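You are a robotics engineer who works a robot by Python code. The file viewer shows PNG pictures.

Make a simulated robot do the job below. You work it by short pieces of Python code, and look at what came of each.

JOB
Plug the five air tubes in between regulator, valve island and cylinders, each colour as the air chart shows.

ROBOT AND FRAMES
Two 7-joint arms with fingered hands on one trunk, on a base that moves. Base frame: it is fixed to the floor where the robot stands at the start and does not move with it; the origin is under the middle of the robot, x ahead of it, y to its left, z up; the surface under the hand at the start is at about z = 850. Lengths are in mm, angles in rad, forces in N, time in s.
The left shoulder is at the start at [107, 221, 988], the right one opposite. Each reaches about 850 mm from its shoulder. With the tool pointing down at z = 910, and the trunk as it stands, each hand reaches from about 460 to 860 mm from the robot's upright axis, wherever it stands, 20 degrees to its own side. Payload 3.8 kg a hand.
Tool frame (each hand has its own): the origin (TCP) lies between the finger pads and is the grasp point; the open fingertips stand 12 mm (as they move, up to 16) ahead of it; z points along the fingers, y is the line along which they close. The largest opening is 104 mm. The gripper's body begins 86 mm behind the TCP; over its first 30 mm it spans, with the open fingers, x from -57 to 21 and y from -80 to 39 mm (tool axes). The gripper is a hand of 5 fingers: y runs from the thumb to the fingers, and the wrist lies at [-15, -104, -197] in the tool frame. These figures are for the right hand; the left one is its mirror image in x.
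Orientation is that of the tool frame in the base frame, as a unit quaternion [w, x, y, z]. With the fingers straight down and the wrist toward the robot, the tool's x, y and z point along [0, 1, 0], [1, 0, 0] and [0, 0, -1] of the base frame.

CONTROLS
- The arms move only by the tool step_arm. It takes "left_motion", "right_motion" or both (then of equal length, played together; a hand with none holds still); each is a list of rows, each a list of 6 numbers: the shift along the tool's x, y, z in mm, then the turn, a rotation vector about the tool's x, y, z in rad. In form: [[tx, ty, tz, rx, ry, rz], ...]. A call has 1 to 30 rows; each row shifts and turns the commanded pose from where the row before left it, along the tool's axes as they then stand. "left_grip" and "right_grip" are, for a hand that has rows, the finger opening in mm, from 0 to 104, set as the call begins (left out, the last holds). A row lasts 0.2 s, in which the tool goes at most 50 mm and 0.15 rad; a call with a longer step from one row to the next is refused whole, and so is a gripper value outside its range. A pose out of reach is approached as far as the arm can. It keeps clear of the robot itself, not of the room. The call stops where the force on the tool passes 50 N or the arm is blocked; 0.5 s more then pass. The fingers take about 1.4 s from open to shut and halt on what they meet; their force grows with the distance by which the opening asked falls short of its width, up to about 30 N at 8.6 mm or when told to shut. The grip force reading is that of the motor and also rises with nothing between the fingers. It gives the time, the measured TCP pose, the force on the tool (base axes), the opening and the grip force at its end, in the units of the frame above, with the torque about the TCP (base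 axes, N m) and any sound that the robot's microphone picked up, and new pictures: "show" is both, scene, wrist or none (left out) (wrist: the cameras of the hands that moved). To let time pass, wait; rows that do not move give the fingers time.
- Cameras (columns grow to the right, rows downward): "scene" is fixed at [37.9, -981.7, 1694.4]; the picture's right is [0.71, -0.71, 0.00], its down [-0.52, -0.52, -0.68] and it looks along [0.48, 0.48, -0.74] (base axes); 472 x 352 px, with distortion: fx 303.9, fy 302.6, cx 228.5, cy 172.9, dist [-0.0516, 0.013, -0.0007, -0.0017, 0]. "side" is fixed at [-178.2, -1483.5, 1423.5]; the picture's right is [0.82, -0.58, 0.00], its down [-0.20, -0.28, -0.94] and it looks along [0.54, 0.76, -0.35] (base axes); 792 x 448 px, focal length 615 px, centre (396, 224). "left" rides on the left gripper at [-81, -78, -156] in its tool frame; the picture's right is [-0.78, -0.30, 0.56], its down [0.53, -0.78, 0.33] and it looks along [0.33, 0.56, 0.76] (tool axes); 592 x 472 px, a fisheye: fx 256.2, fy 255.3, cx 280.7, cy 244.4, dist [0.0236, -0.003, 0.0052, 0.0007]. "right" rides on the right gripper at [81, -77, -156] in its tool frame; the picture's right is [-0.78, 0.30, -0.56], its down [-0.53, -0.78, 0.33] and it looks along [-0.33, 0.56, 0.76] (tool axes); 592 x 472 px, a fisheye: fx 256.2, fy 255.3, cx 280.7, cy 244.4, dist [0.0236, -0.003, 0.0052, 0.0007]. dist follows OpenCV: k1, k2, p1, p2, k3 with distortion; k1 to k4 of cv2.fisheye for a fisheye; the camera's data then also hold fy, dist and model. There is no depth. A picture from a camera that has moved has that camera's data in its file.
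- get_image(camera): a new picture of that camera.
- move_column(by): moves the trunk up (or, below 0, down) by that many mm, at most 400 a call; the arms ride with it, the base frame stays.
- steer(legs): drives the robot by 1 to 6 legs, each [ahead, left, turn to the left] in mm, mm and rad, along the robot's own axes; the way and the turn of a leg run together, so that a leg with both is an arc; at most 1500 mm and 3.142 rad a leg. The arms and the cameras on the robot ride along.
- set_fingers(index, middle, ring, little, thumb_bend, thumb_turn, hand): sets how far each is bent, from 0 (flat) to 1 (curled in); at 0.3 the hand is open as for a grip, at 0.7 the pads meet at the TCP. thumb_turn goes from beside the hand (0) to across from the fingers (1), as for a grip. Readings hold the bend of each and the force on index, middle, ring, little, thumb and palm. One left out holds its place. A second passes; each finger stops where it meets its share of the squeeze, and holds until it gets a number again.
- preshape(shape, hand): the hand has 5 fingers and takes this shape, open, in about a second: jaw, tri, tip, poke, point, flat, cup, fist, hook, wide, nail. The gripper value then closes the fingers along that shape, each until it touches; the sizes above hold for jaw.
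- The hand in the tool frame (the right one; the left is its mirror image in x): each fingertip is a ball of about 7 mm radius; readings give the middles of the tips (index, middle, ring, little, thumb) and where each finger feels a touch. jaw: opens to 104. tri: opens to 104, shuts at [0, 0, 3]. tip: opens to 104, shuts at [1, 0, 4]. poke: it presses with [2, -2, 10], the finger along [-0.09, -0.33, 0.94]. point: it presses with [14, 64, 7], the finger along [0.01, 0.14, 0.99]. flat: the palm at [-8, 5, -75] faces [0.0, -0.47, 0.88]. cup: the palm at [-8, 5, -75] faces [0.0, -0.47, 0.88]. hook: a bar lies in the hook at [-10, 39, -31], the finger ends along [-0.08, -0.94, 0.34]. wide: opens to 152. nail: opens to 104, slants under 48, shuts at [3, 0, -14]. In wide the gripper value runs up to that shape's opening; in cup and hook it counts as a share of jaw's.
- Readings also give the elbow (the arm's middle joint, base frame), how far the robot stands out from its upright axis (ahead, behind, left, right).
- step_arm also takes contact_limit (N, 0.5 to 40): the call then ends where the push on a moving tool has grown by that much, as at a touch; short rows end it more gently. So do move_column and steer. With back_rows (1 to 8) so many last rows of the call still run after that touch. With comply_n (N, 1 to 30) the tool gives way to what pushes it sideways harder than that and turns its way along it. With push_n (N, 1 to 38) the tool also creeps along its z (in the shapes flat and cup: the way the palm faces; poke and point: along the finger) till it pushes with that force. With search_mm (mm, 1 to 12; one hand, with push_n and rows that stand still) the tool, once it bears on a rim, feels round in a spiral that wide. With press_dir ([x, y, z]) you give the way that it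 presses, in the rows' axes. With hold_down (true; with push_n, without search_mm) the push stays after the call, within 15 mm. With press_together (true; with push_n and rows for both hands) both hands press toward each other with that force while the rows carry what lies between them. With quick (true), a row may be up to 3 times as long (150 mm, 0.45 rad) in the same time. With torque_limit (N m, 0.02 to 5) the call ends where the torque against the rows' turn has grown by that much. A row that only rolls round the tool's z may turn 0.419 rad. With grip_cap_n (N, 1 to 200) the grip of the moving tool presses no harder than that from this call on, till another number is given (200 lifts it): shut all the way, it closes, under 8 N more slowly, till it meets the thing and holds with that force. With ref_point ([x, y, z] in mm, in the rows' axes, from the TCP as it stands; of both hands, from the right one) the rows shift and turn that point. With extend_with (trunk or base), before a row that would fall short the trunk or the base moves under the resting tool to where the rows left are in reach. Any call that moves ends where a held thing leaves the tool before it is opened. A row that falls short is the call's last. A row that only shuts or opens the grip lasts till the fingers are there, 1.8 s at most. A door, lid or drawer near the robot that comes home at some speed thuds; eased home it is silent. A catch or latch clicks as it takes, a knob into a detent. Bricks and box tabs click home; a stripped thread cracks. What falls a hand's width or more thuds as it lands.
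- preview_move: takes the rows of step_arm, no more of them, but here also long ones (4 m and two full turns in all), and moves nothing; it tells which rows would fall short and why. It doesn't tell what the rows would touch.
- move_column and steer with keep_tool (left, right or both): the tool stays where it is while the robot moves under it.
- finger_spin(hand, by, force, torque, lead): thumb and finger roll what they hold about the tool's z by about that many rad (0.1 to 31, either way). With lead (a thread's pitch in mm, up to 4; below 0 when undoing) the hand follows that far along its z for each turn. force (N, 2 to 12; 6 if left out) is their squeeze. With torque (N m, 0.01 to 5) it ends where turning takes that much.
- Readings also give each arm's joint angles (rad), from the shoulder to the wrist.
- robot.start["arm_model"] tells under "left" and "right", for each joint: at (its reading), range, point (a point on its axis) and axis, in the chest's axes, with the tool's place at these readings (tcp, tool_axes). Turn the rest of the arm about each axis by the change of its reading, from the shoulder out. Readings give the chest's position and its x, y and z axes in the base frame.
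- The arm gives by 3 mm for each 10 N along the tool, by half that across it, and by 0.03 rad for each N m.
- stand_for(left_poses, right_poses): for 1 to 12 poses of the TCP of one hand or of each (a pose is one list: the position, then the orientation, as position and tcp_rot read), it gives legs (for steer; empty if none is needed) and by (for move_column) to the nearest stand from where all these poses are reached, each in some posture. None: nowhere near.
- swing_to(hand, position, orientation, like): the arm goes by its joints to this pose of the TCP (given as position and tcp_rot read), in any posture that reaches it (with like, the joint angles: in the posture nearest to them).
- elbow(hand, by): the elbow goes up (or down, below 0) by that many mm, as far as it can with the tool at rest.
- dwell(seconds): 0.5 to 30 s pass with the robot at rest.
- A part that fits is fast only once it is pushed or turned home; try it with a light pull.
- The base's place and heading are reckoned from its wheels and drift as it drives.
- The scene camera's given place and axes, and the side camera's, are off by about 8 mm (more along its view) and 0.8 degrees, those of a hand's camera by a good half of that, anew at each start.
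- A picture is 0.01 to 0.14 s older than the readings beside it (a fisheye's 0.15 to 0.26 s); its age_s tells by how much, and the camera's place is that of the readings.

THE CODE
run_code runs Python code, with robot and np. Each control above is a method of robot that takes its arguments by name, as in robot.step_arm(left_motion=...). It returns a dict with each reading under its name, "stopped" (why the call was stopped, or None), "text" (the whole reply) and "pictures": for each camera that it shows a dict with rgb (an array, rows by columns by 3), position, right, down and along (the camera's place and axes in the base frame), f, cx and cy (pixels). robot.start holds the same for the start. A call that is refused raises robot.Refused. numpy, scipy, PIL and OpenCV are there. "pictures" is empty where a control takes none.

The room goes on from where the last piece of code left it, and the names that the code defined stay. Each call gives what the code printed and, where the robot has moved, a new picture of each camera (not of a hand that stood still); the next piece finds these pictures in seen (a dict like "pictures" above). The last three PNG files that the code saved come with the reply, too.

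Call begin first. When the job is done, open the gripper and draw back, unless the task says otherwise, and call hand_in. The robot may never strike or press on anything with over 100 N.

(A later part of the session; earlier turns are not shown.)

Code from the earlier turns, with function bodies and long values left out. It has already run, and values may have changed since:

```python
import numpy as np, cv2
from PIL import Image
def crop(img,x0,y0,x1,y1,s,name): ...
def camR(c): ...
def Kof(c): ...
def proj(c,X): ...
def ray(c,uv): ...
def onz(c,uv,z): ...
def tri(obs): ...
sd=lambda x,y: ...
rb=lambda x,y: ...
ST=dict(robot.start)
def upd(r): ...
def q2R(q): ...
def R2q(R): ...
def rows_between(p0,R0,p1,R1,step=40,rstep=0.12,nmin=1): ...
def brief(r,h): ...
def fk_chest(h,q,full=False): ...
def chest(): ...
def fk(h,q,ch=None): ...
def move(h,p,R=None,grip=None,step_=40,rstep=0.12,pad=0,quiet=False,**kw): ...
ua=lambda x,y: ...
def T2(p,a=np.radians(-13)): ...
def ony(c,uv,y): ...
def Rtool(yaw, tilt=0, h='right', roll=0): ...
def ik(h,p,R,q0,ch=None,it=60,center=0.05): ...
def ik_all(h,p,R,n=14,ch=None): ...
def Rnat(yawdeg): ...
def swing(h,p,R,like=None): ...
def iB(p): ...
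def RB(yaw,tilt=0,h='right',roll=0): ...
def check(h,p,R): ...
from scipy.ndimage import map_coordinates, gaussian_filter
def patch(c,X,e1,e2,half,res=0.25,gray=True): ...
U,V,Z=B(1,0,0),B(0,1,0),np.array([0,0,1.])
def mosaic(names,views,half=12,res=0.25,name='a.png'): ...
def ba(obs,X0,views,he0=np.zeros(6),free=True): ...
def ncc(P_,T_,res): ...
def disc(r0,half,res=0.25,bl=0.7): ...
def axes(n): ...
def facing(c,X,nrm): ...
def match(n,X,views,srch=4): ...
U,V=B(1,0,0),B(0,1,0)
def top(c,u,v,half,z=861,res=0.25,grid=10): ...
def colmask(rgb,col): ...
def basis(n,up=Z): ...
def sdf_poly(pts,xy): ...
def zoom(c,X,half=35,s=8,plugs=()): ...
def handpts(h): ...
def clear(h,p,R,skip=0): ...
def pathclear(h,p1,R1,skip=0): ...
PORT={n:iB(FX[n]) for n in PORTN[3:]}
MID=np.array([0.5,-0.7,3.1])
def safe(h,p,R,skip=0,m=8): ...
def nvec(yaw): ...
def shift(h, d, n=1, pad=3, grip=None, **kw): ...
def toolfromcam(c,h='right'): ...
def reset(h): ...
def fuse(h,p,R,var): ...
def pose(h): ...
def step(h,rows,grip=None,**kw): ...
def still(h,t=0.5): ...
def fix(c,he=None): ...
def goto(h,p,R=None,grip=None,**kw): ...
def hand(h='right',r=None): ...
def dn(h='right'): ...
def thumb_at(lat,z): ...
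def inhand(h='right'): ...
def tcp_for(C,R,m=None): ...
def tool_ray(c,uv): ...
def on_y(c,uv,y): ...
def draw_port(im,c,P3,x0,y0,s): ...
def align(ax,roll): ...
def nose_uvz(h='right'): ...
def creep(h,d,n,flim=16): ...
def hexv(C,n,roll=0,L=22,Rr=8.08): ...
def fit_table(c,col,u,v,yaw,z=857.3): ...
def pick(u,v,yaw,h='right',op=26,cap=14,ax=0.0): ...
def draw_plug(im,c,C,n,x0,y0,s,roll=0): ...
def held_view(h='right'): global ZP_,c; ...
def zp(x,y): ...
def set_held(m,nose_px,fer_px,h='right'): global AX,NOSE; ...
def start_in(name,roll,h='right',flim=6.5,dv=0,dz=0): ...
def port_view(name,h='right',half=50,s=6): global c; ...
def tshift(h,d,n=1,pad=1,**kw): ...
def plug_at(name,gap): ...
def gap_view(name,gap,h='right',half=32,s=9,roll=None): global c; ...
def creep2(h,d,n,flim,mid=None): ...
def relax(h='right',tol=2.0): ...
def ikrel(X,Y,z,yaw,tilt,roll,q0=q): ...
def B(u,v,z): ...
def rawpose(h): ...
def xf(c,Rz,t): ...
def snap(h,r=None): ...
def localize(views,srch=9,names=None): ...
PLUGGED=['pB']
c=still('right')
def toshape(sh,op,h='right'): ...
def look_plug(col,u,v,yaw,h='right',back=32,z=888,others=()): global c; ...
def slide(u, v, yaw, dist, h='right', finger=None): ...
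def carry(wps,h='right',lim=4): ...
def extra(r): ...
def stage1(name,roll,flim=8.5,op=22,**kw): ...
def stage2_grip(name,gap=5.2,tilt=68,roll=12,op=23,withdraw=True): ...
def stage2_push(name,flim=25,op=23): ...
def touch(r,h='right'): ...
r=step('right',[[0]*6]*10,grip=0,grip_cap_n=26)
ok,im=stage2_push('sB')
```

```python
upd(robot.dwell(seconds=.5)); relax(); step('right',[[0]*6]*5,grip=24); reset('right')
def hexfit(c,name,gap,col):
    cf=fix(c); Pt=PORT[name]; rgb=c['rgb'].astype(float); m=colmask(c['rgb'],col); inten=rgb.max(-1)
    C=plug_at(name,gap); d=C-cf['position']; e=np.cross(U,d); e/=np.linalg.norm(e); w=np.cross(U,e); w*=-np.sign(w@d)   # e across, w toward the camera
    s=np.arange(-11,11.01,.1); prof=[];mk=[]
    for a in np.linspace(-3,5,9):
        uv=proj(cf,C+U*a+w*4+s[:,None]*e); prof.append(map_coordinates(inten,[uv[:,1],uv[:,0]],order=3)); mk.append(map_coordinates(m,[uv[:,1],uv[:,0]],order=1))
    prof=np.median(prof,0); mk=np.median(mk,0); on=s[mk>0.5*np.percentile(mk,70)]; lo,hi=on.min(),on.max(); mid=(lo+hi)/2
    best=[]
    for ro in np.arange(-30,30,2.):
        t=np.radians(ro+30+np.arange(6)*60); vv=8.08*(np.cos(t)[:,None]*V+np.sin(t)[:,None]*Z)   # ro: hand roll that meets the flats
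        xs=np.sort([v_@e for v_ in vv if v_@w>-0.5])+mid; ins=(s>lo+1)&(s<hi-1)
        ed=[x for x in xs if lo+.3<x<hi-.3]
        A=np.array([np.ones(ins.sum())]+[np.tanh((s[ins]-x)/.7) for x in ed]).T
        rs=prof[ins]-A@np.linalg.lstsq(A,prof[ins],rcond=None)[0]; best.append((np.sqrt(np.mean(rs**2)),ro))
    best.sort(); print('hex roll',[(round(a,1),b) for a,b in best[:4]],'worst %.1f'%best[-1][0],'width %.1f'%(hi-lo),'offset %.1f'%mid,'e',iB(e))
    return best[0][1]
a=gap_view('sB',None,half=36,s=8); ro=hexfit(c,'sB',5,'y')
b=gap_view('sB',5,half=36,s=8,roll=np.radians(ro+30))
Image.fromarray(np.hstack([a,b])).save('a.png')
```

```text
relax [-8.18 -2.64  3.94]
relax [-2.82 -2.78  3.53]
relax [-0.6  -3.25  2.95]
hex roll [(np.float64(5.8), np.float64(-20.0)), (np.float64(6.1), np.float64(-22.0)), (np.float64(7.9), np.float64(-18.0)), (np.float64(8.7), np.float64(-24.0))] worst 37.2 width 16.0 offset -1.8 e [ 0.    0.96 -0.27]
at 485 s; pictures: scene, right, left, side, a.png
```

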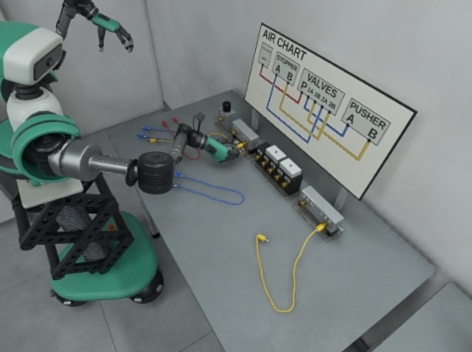

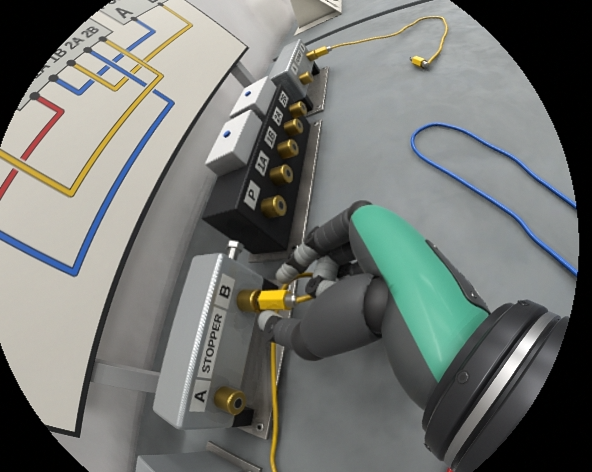

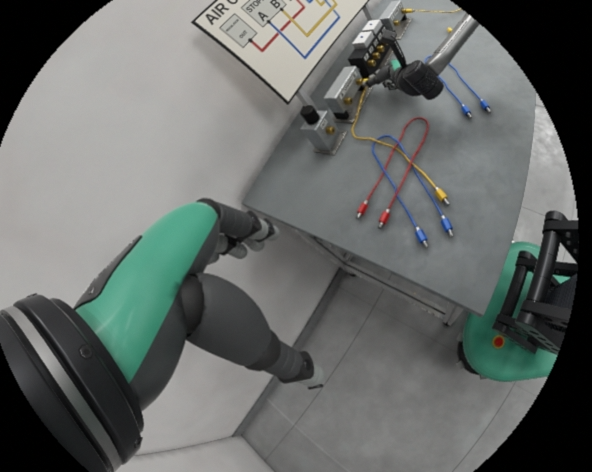

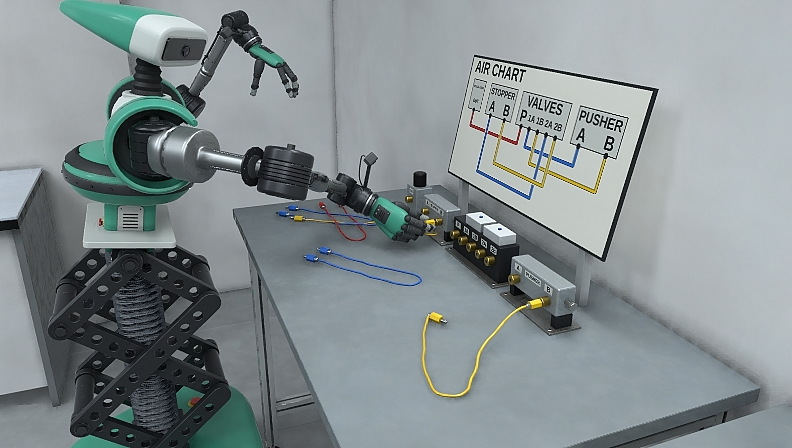

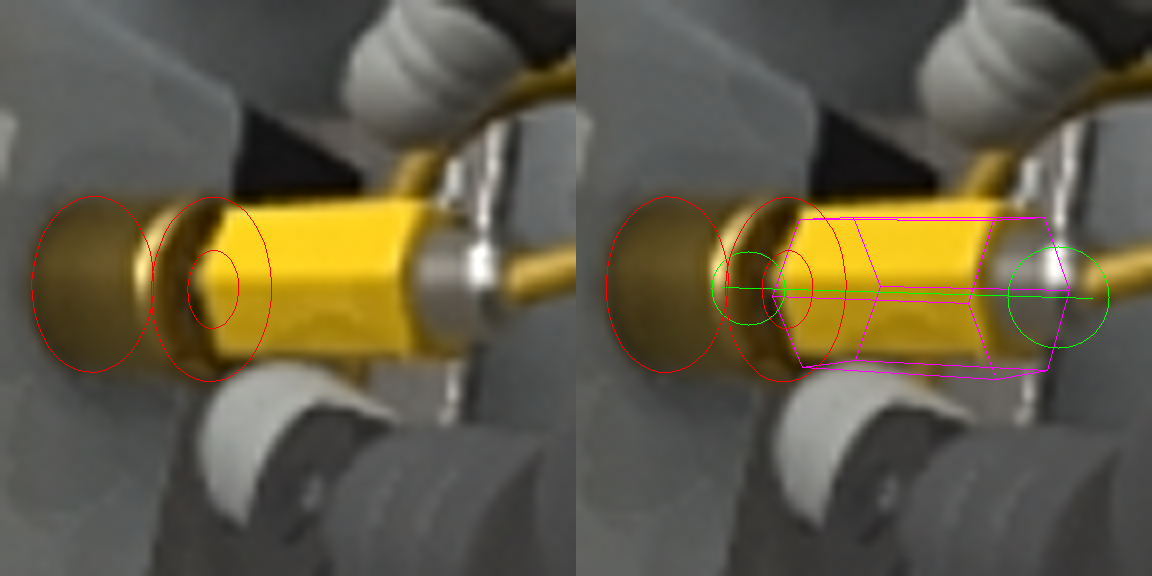

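```python
def push_fb(flim=24,n=16,d=2.0,h='right',k=0.3):
    Fm=np.zeros(3)
    for i in range(n):
        lat=np.clip(k*np.where(np.abs(Fm[1:])>0.7,Fm[1:],0),-1,1)
        r=shift(h,(d,lat[0],lat[1]),pad=3); Fm=iB(r[h+'_mean force']); p,R=rawpose(h); t=np.array(r[h+'_fingertips'])
        print(iB(p+R@(t[0]+t[4])/2),'F',Fm,'op',r[h+'_opening'],t[0],t[4],r[h+'_finger forces'][0],r[h+'_finger forces'][4],extra(r))
        if r['stopped'] or np.linalg.norm(Fm)>flim or extra(r): break
    return r
R=RB(0,70,roll=10); Pt=PORT['sB']; C=B(786.6-4.7-22-6.5,Pt[1]-1,900.0); p=C-R@(MID+[0,-0.8,0])
r=goto('right',p,R,step_=4,contact_limit=4); still('right')
r=step('right',[[0]*6]*9,grip=0,grip_cap_n=8); hand('right',r)
Image.fromarray(gap_view('sB',4.7,half=40,s=7)).save('a.png')
```

```text
goto t 486.4 uvz [ 750.34 -217.8   899.98] err [ 0.03  0.58 -0.34] rerr 0.003 F [0.32 0.52 0.49] op 22.8 stop: None
op 4.4 gf 4.1 ff [4.5, 0.1, 0.1, 0.0, 4.3, 0.0] tips [1.2, 8.5, 3.9] [-8.4, -3.7, -55.3] [0.0, -11.0, 3.4] F [-0.43 -0.23  0.02]
    right_touch: [[1.5, 4.1, 3.5], -, -, -, [2.3, -6.3, 3.4]]
    stops so far: 1
at 490 s; pictures: scene, right, side, a.png
```

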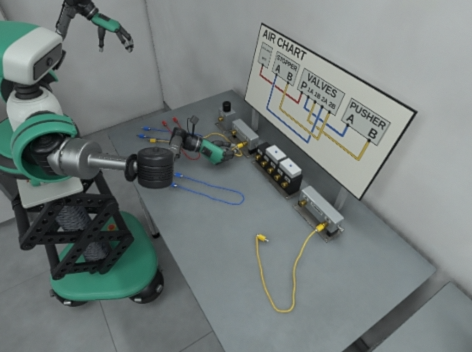

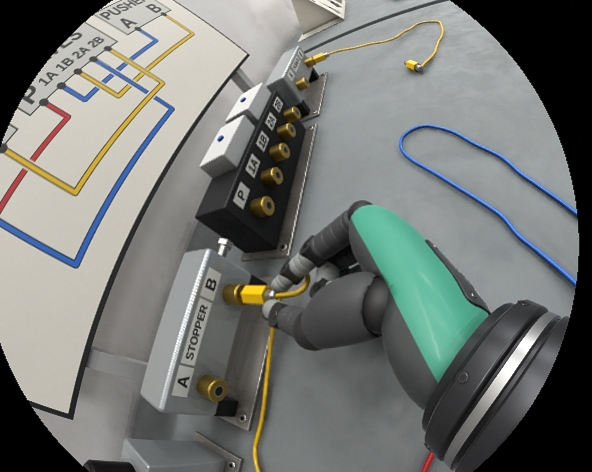

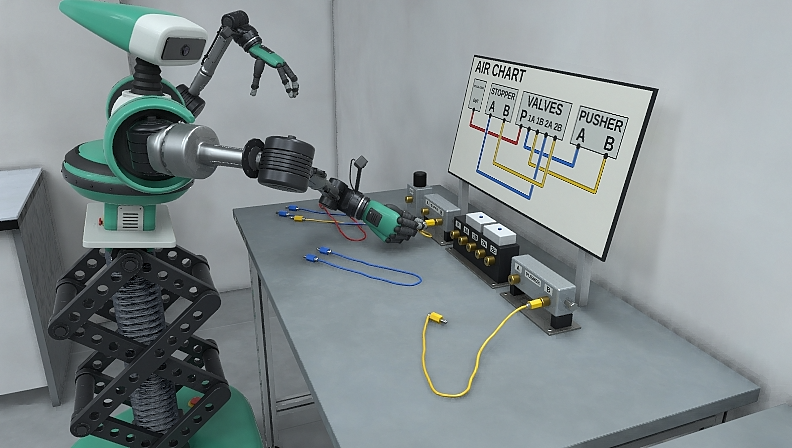

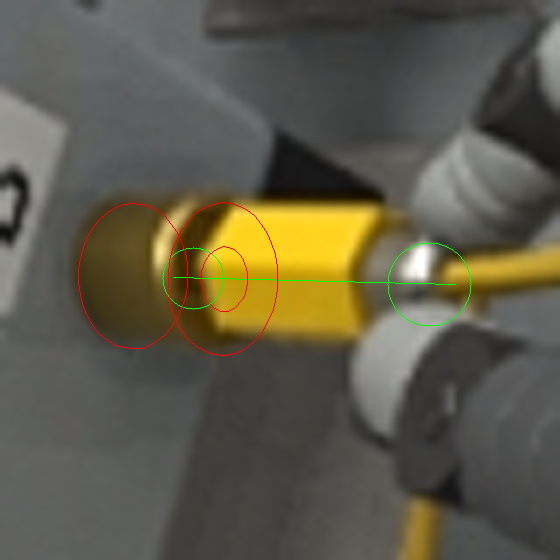

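```python
step('right',[[0]*6]*3,grip=14); tshift('right',(1.3,0,0),pad=2)
r=step('right',[[0]*6]*10,grip=0,grip_cap_n=10); hand('right',r)
r=push_fb(flim=23)
Image.fromarray(gap_view('sB',None,half=40,s=7)).save('a.png')
```

```text
op 3.5 gf 9.7 ff [9.9, 0.0, 0.0, 0.0, 9.5, 0.1] tips [3.0, 8.2, 4.9] [-9.0, -3.1, -59.8] [0.0, -10.7, 3.5] F [-0.71 -0.28  0.01]
    right_touch: [[2.6, 4.3, 5.2], -, -, -, [0.8, -6.1, 4.3]]
    stops so far: 1
[ 756.83 -215.15  900.97] F [-4.22 -0.8   0.25] op 3.5 [2.8 8.7 5.9] [  0.  -10.7   3.5] 11.6 10.0 []
[ 755.31 -215.63  900.78] F [-5.92 -0.76  0.35] op 3.6 [2.8 7.3 4.3] [  0.  -10.7   3.5] 12.7 10.3 []
[ 756.25 -216.32  899.94] F [-9.03 -1.09 -0.08] op 3.7 [2.8 7.3 4.3] [ -1.2 -11.9   2.2] 13.9 10.6 []
[ 755.26 -216.45  900.74] F [-11.82  -0.91   0.18] op 3.8 [2.8 7.3 4.3] [ -1.2 -11.9   2.2] 14.7 11.6 []
[ 755.77 -216.43  900.52] F [-14.17  -1.35   0.3 ] op 3.9 [2.8 7.3 4.3] [ -1.2 -11.9   2.2] 16.8 11.7 []
[ 760.23 -216.19  899.54] F [-12.78  -1.05   0.25] op 3.9 [2.8 7.3 4.3] [ -1.2 -11.9   2.2] 16.2 12.3 ['heard: snap']
at 501 s; pictures: scene, right, side, a.png
```

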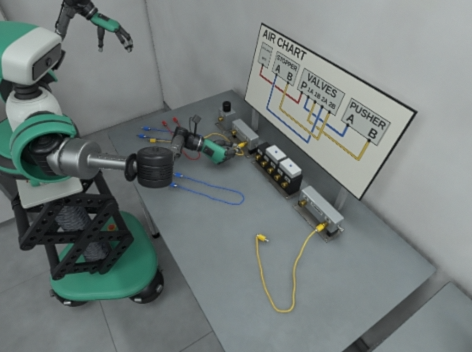

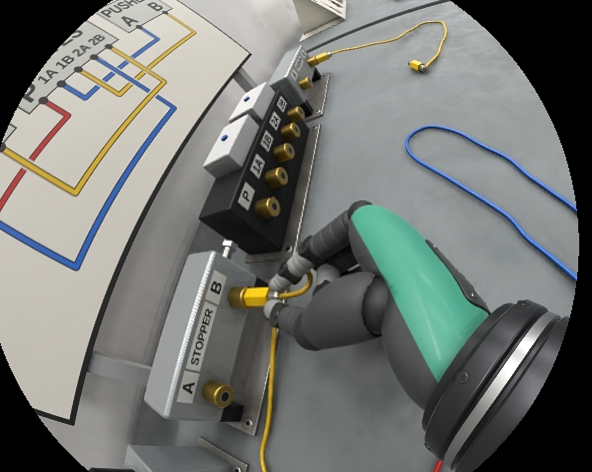

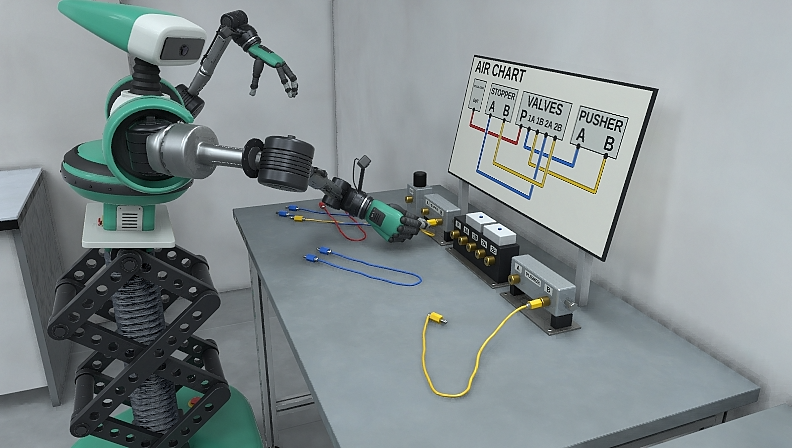

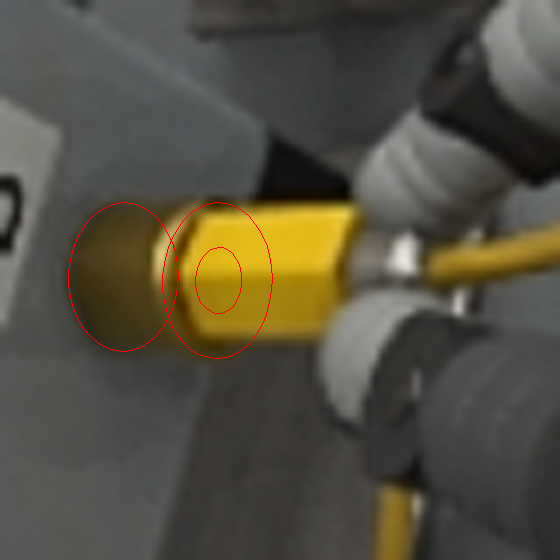

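```python
def upvec(R): up=R@np.array([1.,0,0]); up=up-U*(up@U); return up/np.linalg.norm(up)
def finish(name,op=20):
    creep2('right',(1.5,0,0),1,26); relax(); step('right',[[0]*6]*4,grip=0,grip_cap_n=17); creep2('right',(-2,0,0),4,7.3); relax()
    step('right',[[0]*6]*5,grip=op); reset('right'); PLUGGED.append(name)
    r=shift('right',iB(upvec(pose('right')[1])*35)+[-3,0,0],n=4,pad=0,contact_limit=4)
    if r['stopped']: print(r['stopped']); return gap_view(name,1,half=50,s=5)
    R=RB(0,15,roll=20); p=B(735,PORT[name][1]+10,950); safe('right',p,R); goto('right',p,R)
    return gap_view(name,1,half=50,s=5)
Image.fromarray(finish('sB')).save('a.png')
```

```text
[ 760.5  -216.02  899.83] F [-14.75  -0.49   0.19] op 4.1 [2.8 7.3 4.3] [ -1.2 -11.9   2.2] 17.3 12.3 []
relax [-4.35 -0.45  0.39]
relax [-1.36  0.4   0.32]
[ 758.36 -216.28  897.31] F [ 1.84 -0.67  1.18] op 1.0 [1.3 8.5 4.3] [ -1.  -10.2   2.6] 18.0 16.6 []
[ 758.53 -216.12  899.11] F [5.44 0.13 0.23] op 0.9 [1.3 8.5 4.3] [ -1.  -10.2   2.6] 16.3 15.7 []
[ 752.89 -217.46  900.2 ] F [ 1.12 -0.12  0.1 ] op 0.0 [1.5 5.  3.4] [-0.8 -8.9  3.5] 1.1 2.0 []
[ 752.17 -215.61  898.79] F [4.08 0.8  0.72] op 0.0 [1.2 6.2 4.1] [-1.3 -7.8  3. ] 0.8 1.7 []
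relax [2.05 0.03 0.24]
relax [0.41 0.74 0.45]
goto t 518.5 uvz [ 735.44 -205.72  950.  ] err [ 0.44  0.08 -0.  ] rerr 0.001 F [-0.04 -0.61 -0.14] op 20.7 stop: None
at 519 s; pictures: scene, right, side, a.png
```

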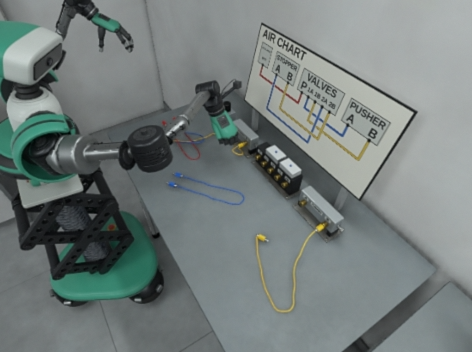

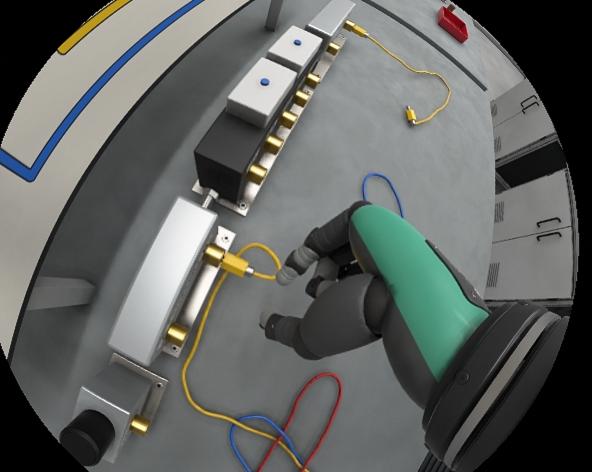

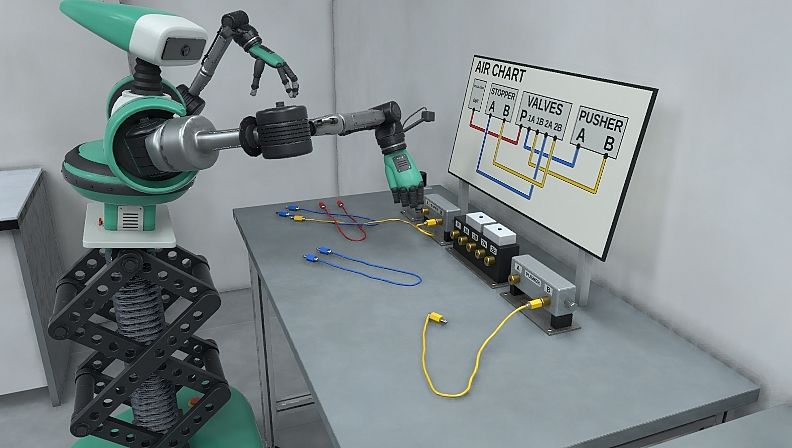

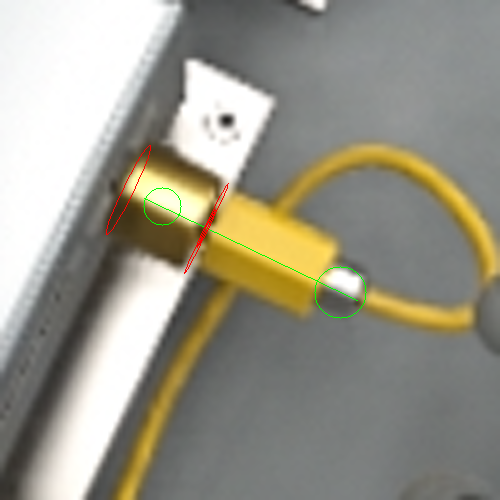

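```python
def slide(u,v,yaw,dist,h='right',finger=None,op=80):
    n=nvec(yaw); lf=np.cross(Z,n); C=B(u,v,857); R=RB(yaw,0,h); sg=np.sign(dist)
    fi=(0 if dist>0 else 4) if finger is None else finger
    tipp=np.array([0.1,op/2+7,3.8]) if fi==0 else np.array([-0.2,-op/2-7.5,2.3])
    def at(lat,z): X=C+lf*lat-n*2; X[2]=z; return X-R@tipp
    safe(h,at(-sg*22,890),R); goto(h,at(-sg*22,890),R,grip=op); r=step(h,[[0]*6]*4); t=np.array(r[h+'_fingertips']); print(t[0],t[4]); tipp=t[fi].copy(); tipp[2]=max(t[0][2],t[4][2]-0)
    r=goto(h,at(-sg*22,861.5),R,contact_limit=3,step_=6)
    if not r['stopped']: r=goto(h,at(dist-sg*13,861.5),R,contact_limit=5,step_=5)
    p=pose(h)[0]; goto(h,p-lf*sg*4+[0,0,26],R); step(h,[[0]*6]*6,grip=27)
    X=iB(C+lf*dist); return X[0],X[1],yaw
goto('right',B(660,-60,950),RB(45,0)); toshape('nail',27)
fs,im=look_plug('r',597,128,90,others=[('r',649,125,90)])
g=slide(*fs[1],-28,finger=0,op=62)
fs,im=look_plug('r',605,128,88,others=[('r',*g)])
Image.fromarray(im).save('a.png')
```

```text
goto t 521.2 uvz [659.92 -60.27 950.28] err [-0.08 -0.27  0.28] rerr 0.003 F [0.08 0.84 0.02] op 20.7 stop: None
goto t 527.2 uvz [596.86  96.04 888.59] err [-0.14  0.04  0.59] rerr 0.001 F [-0.01  0.52  0.06] op 27.5 stop: None
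plug [594.29 125.65  88.76]
plug [646.09 122.91  86.89]
[2.007, 0.281, -1.944, 1.899, -2.082, 1.285, -1.354] [396.5, -325.9, 1198.2]
goto t 528.7 uvz [585.59 124.04 893.74] err [-0.47 -0.02 -0.06] rerr 0.001 F [ 0.1   0.32 -0.15] op 61.4 stop: None
[-0.2 38.7 -3.1] [  0.2 -38.9  -4. ]
goto t 531.6 uvz [585.97 124.6  858.32] err [ 0.59  0.2  -0.08] rerr 0.001 F [-0.07  0.59  0.15] op 62.3 stop: None
goto t 533.9 uvz [622.87 122.25 858.1 ] err [ 0.55 -0.15 -0.3 ] rerr 0.001 F [0.24 0.28 0.53] op 62.3 stop: None
goto t 534.7 uvz [619.08 122.6  884.23] err [0.2  0.14 0.13] rerr 0.002 F [-0.49 -0.11 -0.06] op 62.3 stop: None
goto t 538.1 uvz [603.72  96.01 887.97] err [-0.17 -0.01 -0.03] rerr 0.002 F [-0.21 -0.55  0.13] op 26.7 stop: None
plug [599.63 124.54  86.64]
plug [677.91 117.45  68.15]
[1.997, 0.271, -1.943, 1.871, -2.08, 1.295, -1.337] [394.7, -326.8, 1193.3]
at 539 s; pictures: scene, right, side, a.png
```

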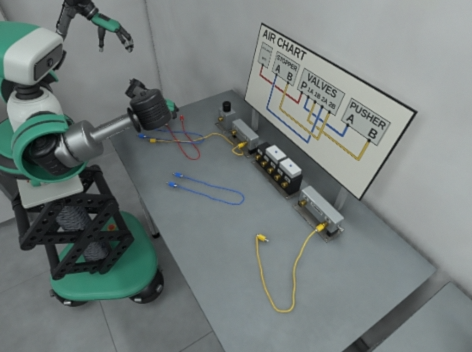

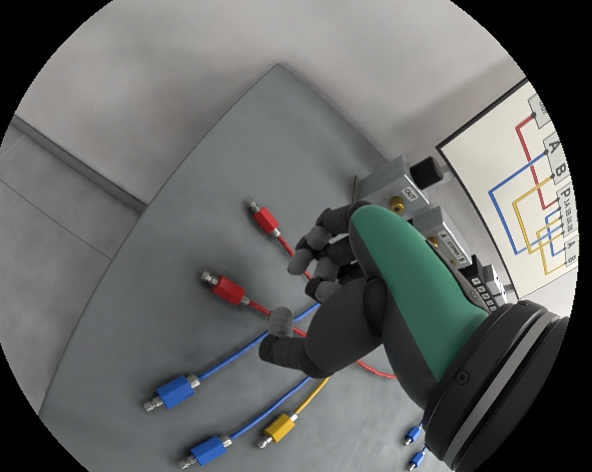

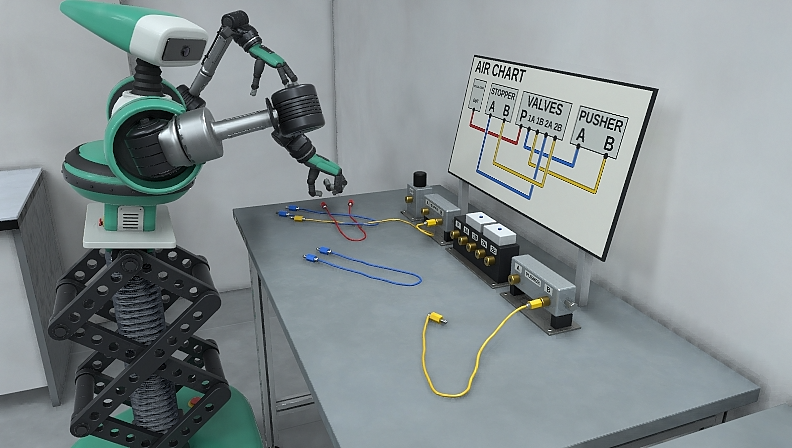

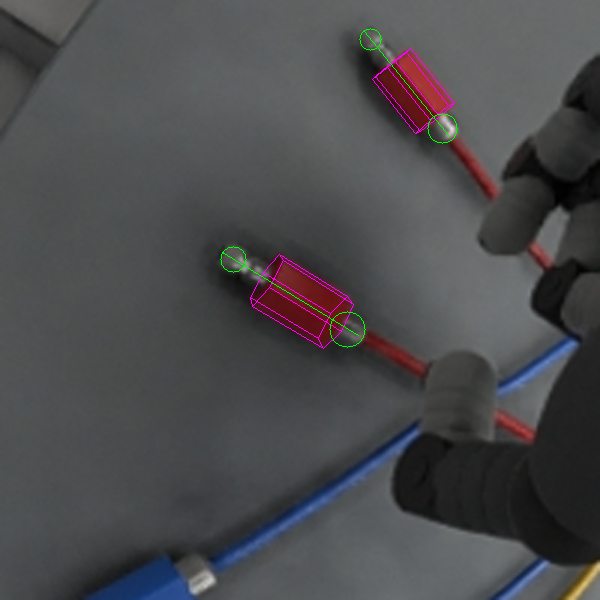

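```python
r=pick(*fs[0],op=25)
if not r['stopped']:
    ok=carry([(580,90,920,80),(540,-10,960,50),(530,-150,960,20),(570,-290,935,0),(650,-320,920,0,15),(735,-305.5,900.5,0,25)])
im2,m=held_view(); Image.fromarray(im2).save('a.png')
```

```text
goto t 539.5 uvz [599.86 121.76 864.43] err [0.4  0.02 0.43] rerr 0.002 F [0.13 0.41 0.11] op 25.7 stop: None
goto t 542.0 uvz [601.22 121.81 843.6 ] err [1.76 0.07 3.6 ] rerr 0.005 F [-0.55  0.59  1.8 ] op 25.1 stop: stopped in row 10 (right hand): the force on the tool changed by as much as was asked; the commanded pose now lies on the row's line, as far along as the tool got
op 12.3 gf 5.5 ff [5.4, 0.1, 0.0, 0.0, 4.9, 0.0] tips [3.3, 12.4, -15.1] [-8.2, -3.1, -57.8] [3.2, -14.3, -14.7] F [ 0.49 -0.26  2.85]
    right_touch: [[4.5, 9.9, -12.8], -, -, -, [2.1, -9.2, -12.8]]
    stops so far: 1
op 8.6 gf 13.9 ff [11.5, 0.0, 0.0, 0.0, 11.5, 0.1] tips [5.1, 9.8, -14.0] [-8.3, -2.0, -58.6] [1.4, -13.0, -15.0] F [ 0.05  0.12 -0.23]
    right_touch: [[4.1, 6.6, -15.0], -, -, -, [3.0, -8.0, -13.2]]
    stops so far: 1
goto t 551.1 uvz [579.24  87.02 905.09] err [-0.27 -0.22 -0.91] rerr 0.003 F [-0.27 -0.29  0.22] op 8.5 stop: None
goto t 556.4 uvz [537.95 -12.64 946.21] err [-0.25 -0.5   0.21] rerr 0.002 F [-0.2  -0.55  0.16] op 8.5 stop: None
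goto t 562.5 uvz [ 527.01 -150.59  946.  ] err [-0.36  0.37 -0.  ] rerr 0.003 F [-0.69 -0.43 -0.35] op 7.9 stop: None
goto t 568.9 uvz [ 566.52 -289.94  920.21] err [-0.68  0.06 -0.79] rerr 0.002 F [ 0.22 -0.09 -0.12] op 7.8 stop: None
goto t 572.9 uvz [ 647.48 -316.58  906.69] err [ 0.28 -0.2   0.22] rerr 0.002 F [ 0.35 -0.81 -0.38] op 7.8 stop: None
goto t 577.2 uvz [ 732.26 -299.39  888.  ] err [0.06 0.19 0.19] rerr 0.002 F [-0.43  0.23  0.32] op 7.9 stop: None
op 7.9 gf 13.7 ff [13.1, 0.0, 0.0, 0.0, 12.9, 0.0] tips [3.1, 10.7, -14.7] [-8.3, -2.0, -58.6] [1.4, -13.6, -14.7] F [-0.43  0.23  0.32]
    right_touch: [[3.0, 6.2, -14.4], -, -, -, [2.3, -8.5, -14.5]]
    stops so far: 1
[1.986, 0.796, -2.068, 1.171, -1.475, 1.428, -1.211] [305.7, -447.5, 1172.5]
tips mid [  2.25  -1.45 -14.7 ] dx 1.7000000000000002
at 578 s; pictures: scene, right, side, a.png
```

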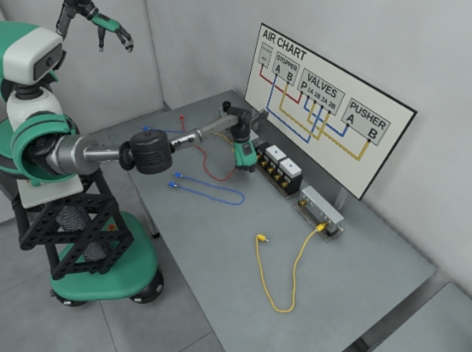

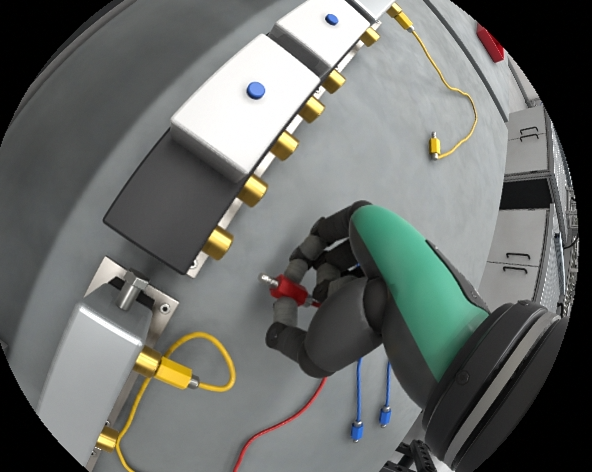

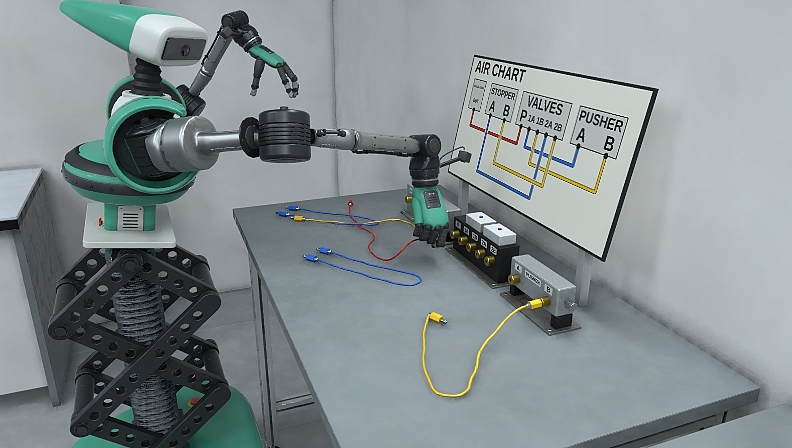

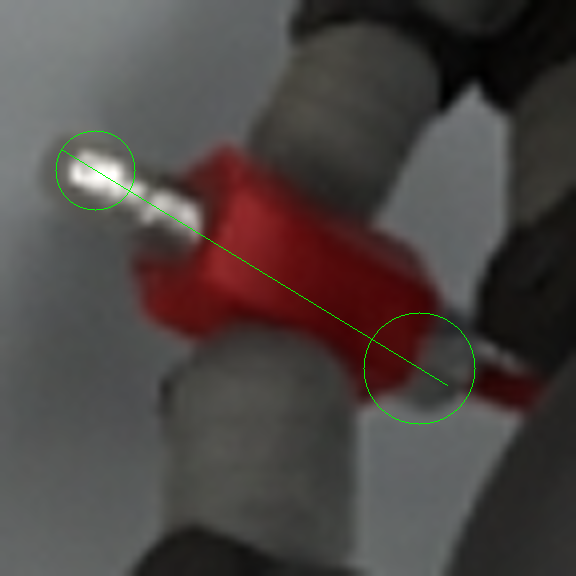

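```python
def s2_grip(name,gap=5.0,tilt=69,roll=12,op=20,withdraw=True,z=900.6,dv=0):
    Pt=PORT[name]
    if withdraw:
        r=tshift('right',(-3,0,-28),n=3,contact_limit=4)
        if r['stopped']: print(r['stopped']); return False,gap_view(name,gap,half=50,s=5)
        shift('right',(-30,0,22),n=2,pad=0)
        R=RB(0,45,roll=15); p=B(715,Pt[1],965); safe('right',p,R); goto('right',p,R)
    toshape('tip',op)
    R=RB(0,tilt,roll=roll); C=B(786.6-gap-22-6.5,Pt[1]+dv,z); p=C-R@(MID+[0.4,-0.6,0.5]); up=upvec(R)
    safe('right',p+up*28,R,skip=3); goto('right',p+up*28,R); still('right'); goto('right',p+up*22,R); still('right'); print(ST['right_joint angles'],ST['right_elbow'])
    r=goto('right',p,R,step_=4,contact_limit=3.5); b=gap_view(name,gap,half=50,s=5)
    if r['stopped']: hand('right',r); return False,b
    for k in range(3):
        r=step('right',[[0]*6]*10,grip=0,grip_cap_n=10); hand('right',r); t=np.array(r['right_fingertips']); tc=touch(r)
        if tc is None or tc[0] is None or tc[4] is None: return False,b
        dx=(tc[0][0]-t[0][0]+tc[4][0]-t[4][0])/2; print('dx',dx)
        if abs(dx)<1.2 and r['right_finger forces'][0]>7 and r['right_opening']>1.5: return True,np.hstack([b,gap_view(name,gap,half=50,s=5)])
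        step('right',[[0]*6]*4,grip=16); tshift('right',(np.clip(dx*1.3,-2,2),0,0),pad=2)
    return False,np.hstack([b,gap_view(name,gap,half=50,s=5)])
def finish(name,op=22):
    creep2('right',(1.5,0,0),1,26); relax(); step('right',[[0]*6]*5,grip=op); reset('right'); still('right')
    R=pose('right')[1]; p=plug_at(name,1)-U*1-R@(MID+[0,-0.8,0]); r=goto('right',p,R,step_=4,contact_limit=4)
    if not r['stopped']:
        r=step('right',[[0]*6]*10,grip=0,grip_cap_n=18); hand('right',r); creep2('right',(-1.7,0,0),5,7.5); relax()
        step('right',[[0]*6]*5,grip=op); reset('right')
    PLUGGED.append(name)
    r=shift('right',iB(upvec(pose('right')[1])*35)+[-3,0,0],n=4,pad=0,contact_limit=4)
    if r['stopped']: print(r['stopped']); return gap_view(name,1,half=50,s=5)
    R=RB(0,15,roll=20); p=B(735,PORT[name][1]+10,950); safe('right',p,R); goto('right',p,R)
    return gap_view(name,1,half=50,s=5)
def home(name,**kw):
    ok,im=s2_grip(name,**kw)
    if not ok: print('GRIP NOT OK'); return False,im
    r=push_fb(flim=22)
    if not any('snap' in l for l in extra(r)):
        print('NO SNAP'); return False,np.hstack([im,gap_view(name,None,half=50,s=5)])
    return True,np.hstack([im[:,500:],finish(name)])
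set_held(m,(87,172),(425,364))
ok,im=stage1('P',25)
if ok: ok,im=home('P',roll=16)
Image.fromarray(im).save('a.png')
```

```text
nose [ 23.4   -1.45 -13.62] [ 23.7   -1.8  -14.29] fer [-12.34  -1.45 -15.98] ax [ 1.   -0.01  0.04]
goto t 578.7 uvz [ 751.47 -300.81  885.95] err [-0.05 -0.26 -0.02] rerr 0.001 F [ 0.37  0.09 -0.03] op 7.9 stop: None
goto t 579.9 uvz [ 757.31 -300.67  885.87] err [ 0.3  -0.12 -0.1 ] rerr 0.001 F [ 0.16 -0.36  0.07] op 7.9 stop: None
nose [ 780.26 -305.72  900.56]
[ 784.38 -306.55  900.55] F [-0.    0.39 -0.1 ] T [-0.04 -0.02  0.  ] op 7.9 [3.1, 10.7, -14.7] [1.4, -13.6, -14.7] []
[ 786.74 -305.79  900.89] F [-1.68  0.55 -0.13] T [-0.01 -0.04  0.  ] op 8.8 [3.0, 9.9, -13.6] [2.7, -13.3, -14.6] []
[ 787.55 -305.83  900.3 ] F [-3.59  0.44 -0.33] T [-0.02 -0.07 -0.02] op 8.8 [3.0, 9.9, -13.6] [2.7, -13.3, -14.6] []
[ 787.86 -306.68  902.  ] F [-4.78 -0.1  -0.54] T [-0.02 -0.03  0.  ] op 8.8 [3.0, 9.9, -13.6] [2.7, -13.3, -14.6] []
[ 790.13 -306.22  900.89] F [-2.92  0.77 -0.56] T [-0.01 -0.04  0.04] op 8.8 [3.0, 9.9, -13.6] [2.7, -13.3, -14.6] []
[ 791.2  -307.71  901.19] F [-5.35  0.48 -0.52] T [ 0.01 -0.04 -0.02] op 8.8 [3.0, 9.9, -13.6] [2.7, -13.3, -14.6] []
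[ 791.73 -307.79  901.09] F [-6.65  0.6   0.12] T [-0.02 -0.1   0.  ] op 8.8 [3.0, 9.9, -13.6] [2.3, -13.3, -14.7] []
[ 791.99 -306.32  900.4 ] F [-8.26  0.32 -0.12] T [ 0.02 -0.11 -0.05] op 8.8 [4.4, 9.2, -14.7] [2.3, -13.3, -14.7] []
[ 793.31 -306.72  901.3 ] F [-9.69  0.4  -0.21] T [-0.01 -0.12 -0.05] op 8.2 [3.8, 10.6, -13.2] [2.3, -13.3, -14.7] []
[ 792.31 -306.32  900.39] F [-3.6  -0.02  0.42] T [-0.02 -0.01  0.  ] op 8.3 [3.5, 11.7, -14.2] [2.9, -12.7, -14.6] []
goto t 597.9 uvz [ 714.9  -305.79  964.88] err [-0.1  -0.24 -0.12] rerr 0.002 F [-0.16 -0.21  0.42] op 22.1 stop: None
goto t 602.9 uvz [ 749.42 -314.53  928.06] err [-0.    0.11  0.47] rerr 0.001 F [0.75 0.18 0.06] op 18.5 stop: None
goto t 604.0 uvz [ 749.58 -313.09  922.2 ] err [ 0.16 -0.11  0.37] rerr 0.001 F [0.18 0.05 0.08] op 18.5 stop: None
[1.99, 1.101, -2.231, 1.932, -2.819, 1.253, 0.361] [232.7, -493.3, 1149.3]
goto t 606.3 uvz [ 749.37 -306.65  900.5 ] err [-0.04  0.27 -0.18] rerr 0.001 F [ 0.07 -0.44  0.78] op 18.5 stop: None
op 0.1 gf 10.5 ff [12.4, 0.0, 0.0, 0.1, 12.3, 0.1] tips [0.8, 9.5, 5.3] [-9.3, -1.3, -59.0] [-0.5, -8.9, 3.8] F [-1.11 -0.09  0.01]
    right_touch: [[1.6, 5.4, 4.7], -, -, -, [0.3, -3.7, 5.5]]
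    stops so far: 1
dx 0.8
op 4.6 gf 9.9 ff [9.3, 0.0, 0.0, 0.1, 9.4, 0.0] tips [1.1, 9.3, 3.7] [-8.4, -1.0, -57.7] [0.3, -9.8, 3.1] F [-1.01 -0.31  0.29]
    right_touch: [[0.0, 4.9, 5.0], -, -, -, [0.0, -5.4, 4.7]]
    stops so far: 1
dx -0.7000000000000001
[ 753.05 -305.68  899.62] F [-3.65 -0.16  0.2 ] op 4.6 [1.1 9.3 3.7] [ 0.3 -9.8  3.1] 9.5 10.2 []
[ 753.79 -306.49  900.74] F [-7.23 -0.53 -0.15] op 4.7 [1.1 9.3 3.7] [-1.  -9.8  2.5] 10.5 10.4 []
[ 754.03 -307.05  898.94] F [-9.68 -0.93  0.58] op 4.7 [1.1 9.3 3.7] [-1.  -9.8  2.5] 11.5 10.8 []
[ 755.93 -307.73  901.54] F [-11.12  -0.46   0.76] op 4.7 [1.1 9.3 3.7] [-1.  -9.8  2.5] 12.5 11.6 []
[ 755.16 -307.4   899.65] F [-13.47  -0.71   1.37] op 4.8 [1.1 9.3 3.7] [-1.5 -9.5  3.2] 14.4 11.8 []
[ 757.54 -307.04  900.44] F [-15.39  -1.02   0.93] op 4.8 [1.1 9.3 3.7] [-1.5 -9.5  3.2] 15.0 11.4 []
[ 761.67 -307.55  903.07] F [-12.28  -0.44   0.81] op 4.8 [2.8 7.9 3.9] [-1.5 -9.5  3.2] 13.7 11.5 ['heard: snap']
[ 761.93 -307.8   903.17] F [-14.54  -0.3    0.79] op 4.8 [2.8 7.9 3.9] [-1.5 -9.5  3.2] 14.3 12.2 []
relax [-5.51 -0.89  1.7 ]
relax [-1.63 -1.01  1.19]
goto t 628.9 uvz [ 770.18 -307.36  900.99] err [-0.34 -0.2   0.28] rerr 0.000 F [-1.53 -0.37 -0.43] op 22.0 stop: None
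op 5.3 gf 17.6 ff [17.8, 0.1, 0.1, 0.1, 17.9, 0.0] tips [0.7, 9.7, 4.7] [-8.9, -2.0, -58.3] [-0.3, -12.7, 3.1] F [-1.22 -0.39  0.14]
    right_touch: [[2.0, 6.1, 4.2], -, -, -, [-1.2, -8.7, 2.7]]
    stops so far: 1
[ 773.91 -306.11  899.95] F [ 1.35 -0.05 -0.07] op 5.1 [0.7 9.7 4.7] [ -0.3 -12.7   3.1] 17.5 17.4 []
[ 773.46 -305.91  899.66] F [ 4.98 -1.13 -0.07] op 5.1 [0.7 9.7 4.7] [ -0.3 -12.7   3.1] 17.2 16.5 []
[ 773.3  -306.47  899.91] F [ 8.23 -1.03  0.31] op 5.0 [0.7 9.7 4.7] [  1.8 -12.8   3.1] 16.7 16.1 []
relax [ 3.51 -0.39 -0.07]
relax [-0.   -0.22 -0.05]
goto t 643.1 uvz [ 735.11 -295.49  949.92] err [ 0.11  0.05 -0.08] rerr 0.002 F [ 0.2   0.03 -0.01] op 24.6 stop: None
at 644 s; pictures: scene, right, side, a.png
```

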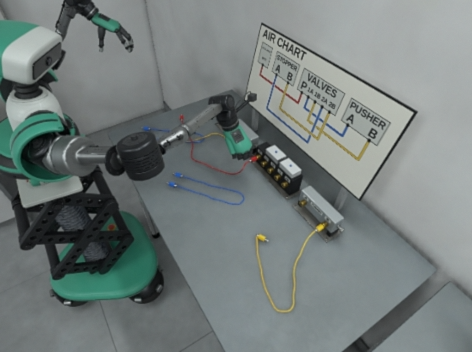

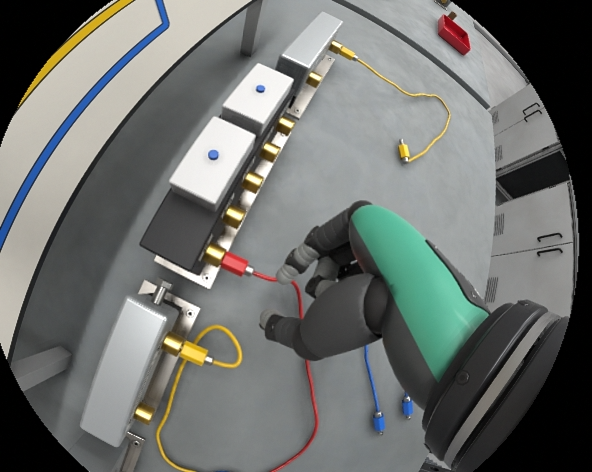

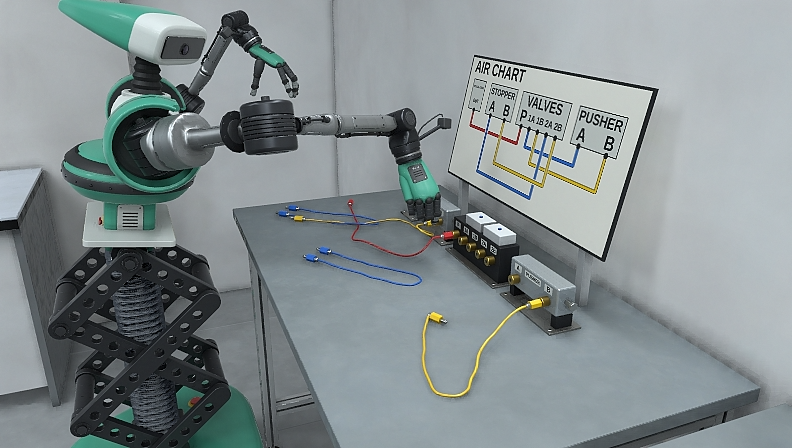

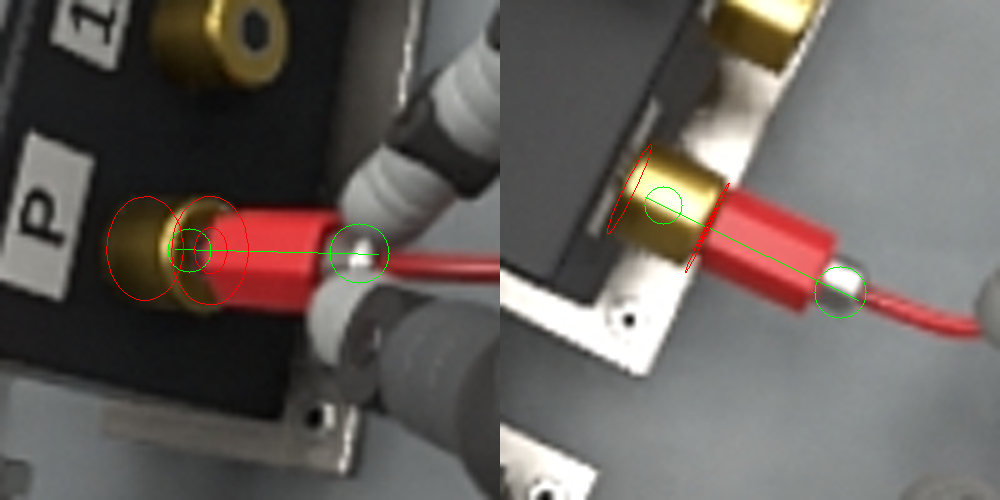

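```python
import inspect
_s2=s2_grip
def s2_grip(name,gap=3.8,**kw): return _s2(name,gap=gap,**kw)
goto('right',B(640,-100,960),RB(60,0)); toshape('nail',27)
fs,im=look_plug('b',512,135,140,others=[('b',476,95,138)])
g=slide(*fs[0],-24,op=62)
fs,im=look_plug('b',*g,others=[('b',*fs[1])])
Image.fromarray(im).save('a.png')
```

```text
goto t 646.2 uvz [639.29 -99.95 960.9 ] err [-0.71  0.05  0.9 ] rerr 0.002 F [ 0.21  0.14 -0.32] op 24.6 stop: None
goto t 653.0 uvz [536.19 113.98 886.83] err [-0.32 -0.45 -1.17] rerr 0.001 F [-0.44  0.42 -0.32] op 27.6 stop: None
plug [513.14 132.73 140.56]
plug [477.59  95.45 135.69]
[2.117, 0.44, -2.053, 2.075, -2.004, 0.705, -2.091] [364.8, -370.3, 1216.2]
goto t 654.9 uvz [525.38 144.9  892.46] err [0.37 0.58 0.16] rerr 0.002 F [-0.    0.05  0.08] op 61.7 stop: None
[-0.3 38.  -4.1] [ -0.4 -38.8  -4.6]
goto t 657.7 uvz [525.42 144.4  857.08] err [ 0.37 -0.28 -0.32] rerr 0.002 F [-0.11 -0.53 -0.21] op 61.7 stop: None
goto t 659.9 uvz [546.37 170.28 856.91] err [ 0.35  0.11 -0.49] rerr 0.001 F [0.05 0.05 0.16] op 61.7 stop: None
goto t 660.7 uvz [543.7  167.22 882.72] err [-0.12  0.02 -0.18] rerr 0.001 F [-0.29 -0.11  0.08] op 61.7 stop: None
goto t 664.1 uvz [552.69 131.08 888.18] err [-0.41  0.15  0.18] rerr 0.001 F [-0.29 -0.41  0.45] op 27.8 stop: None
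plug [531.7  151.4  131.75]
plug [478.15  95.82 135.67]
[2.087, 0.386, -2.032, 1.983, -1.958, 0.695, -2.154] [378.4, -353.6, 1214.2]
at 665 s; pictures: scene, right, side, a.png
```

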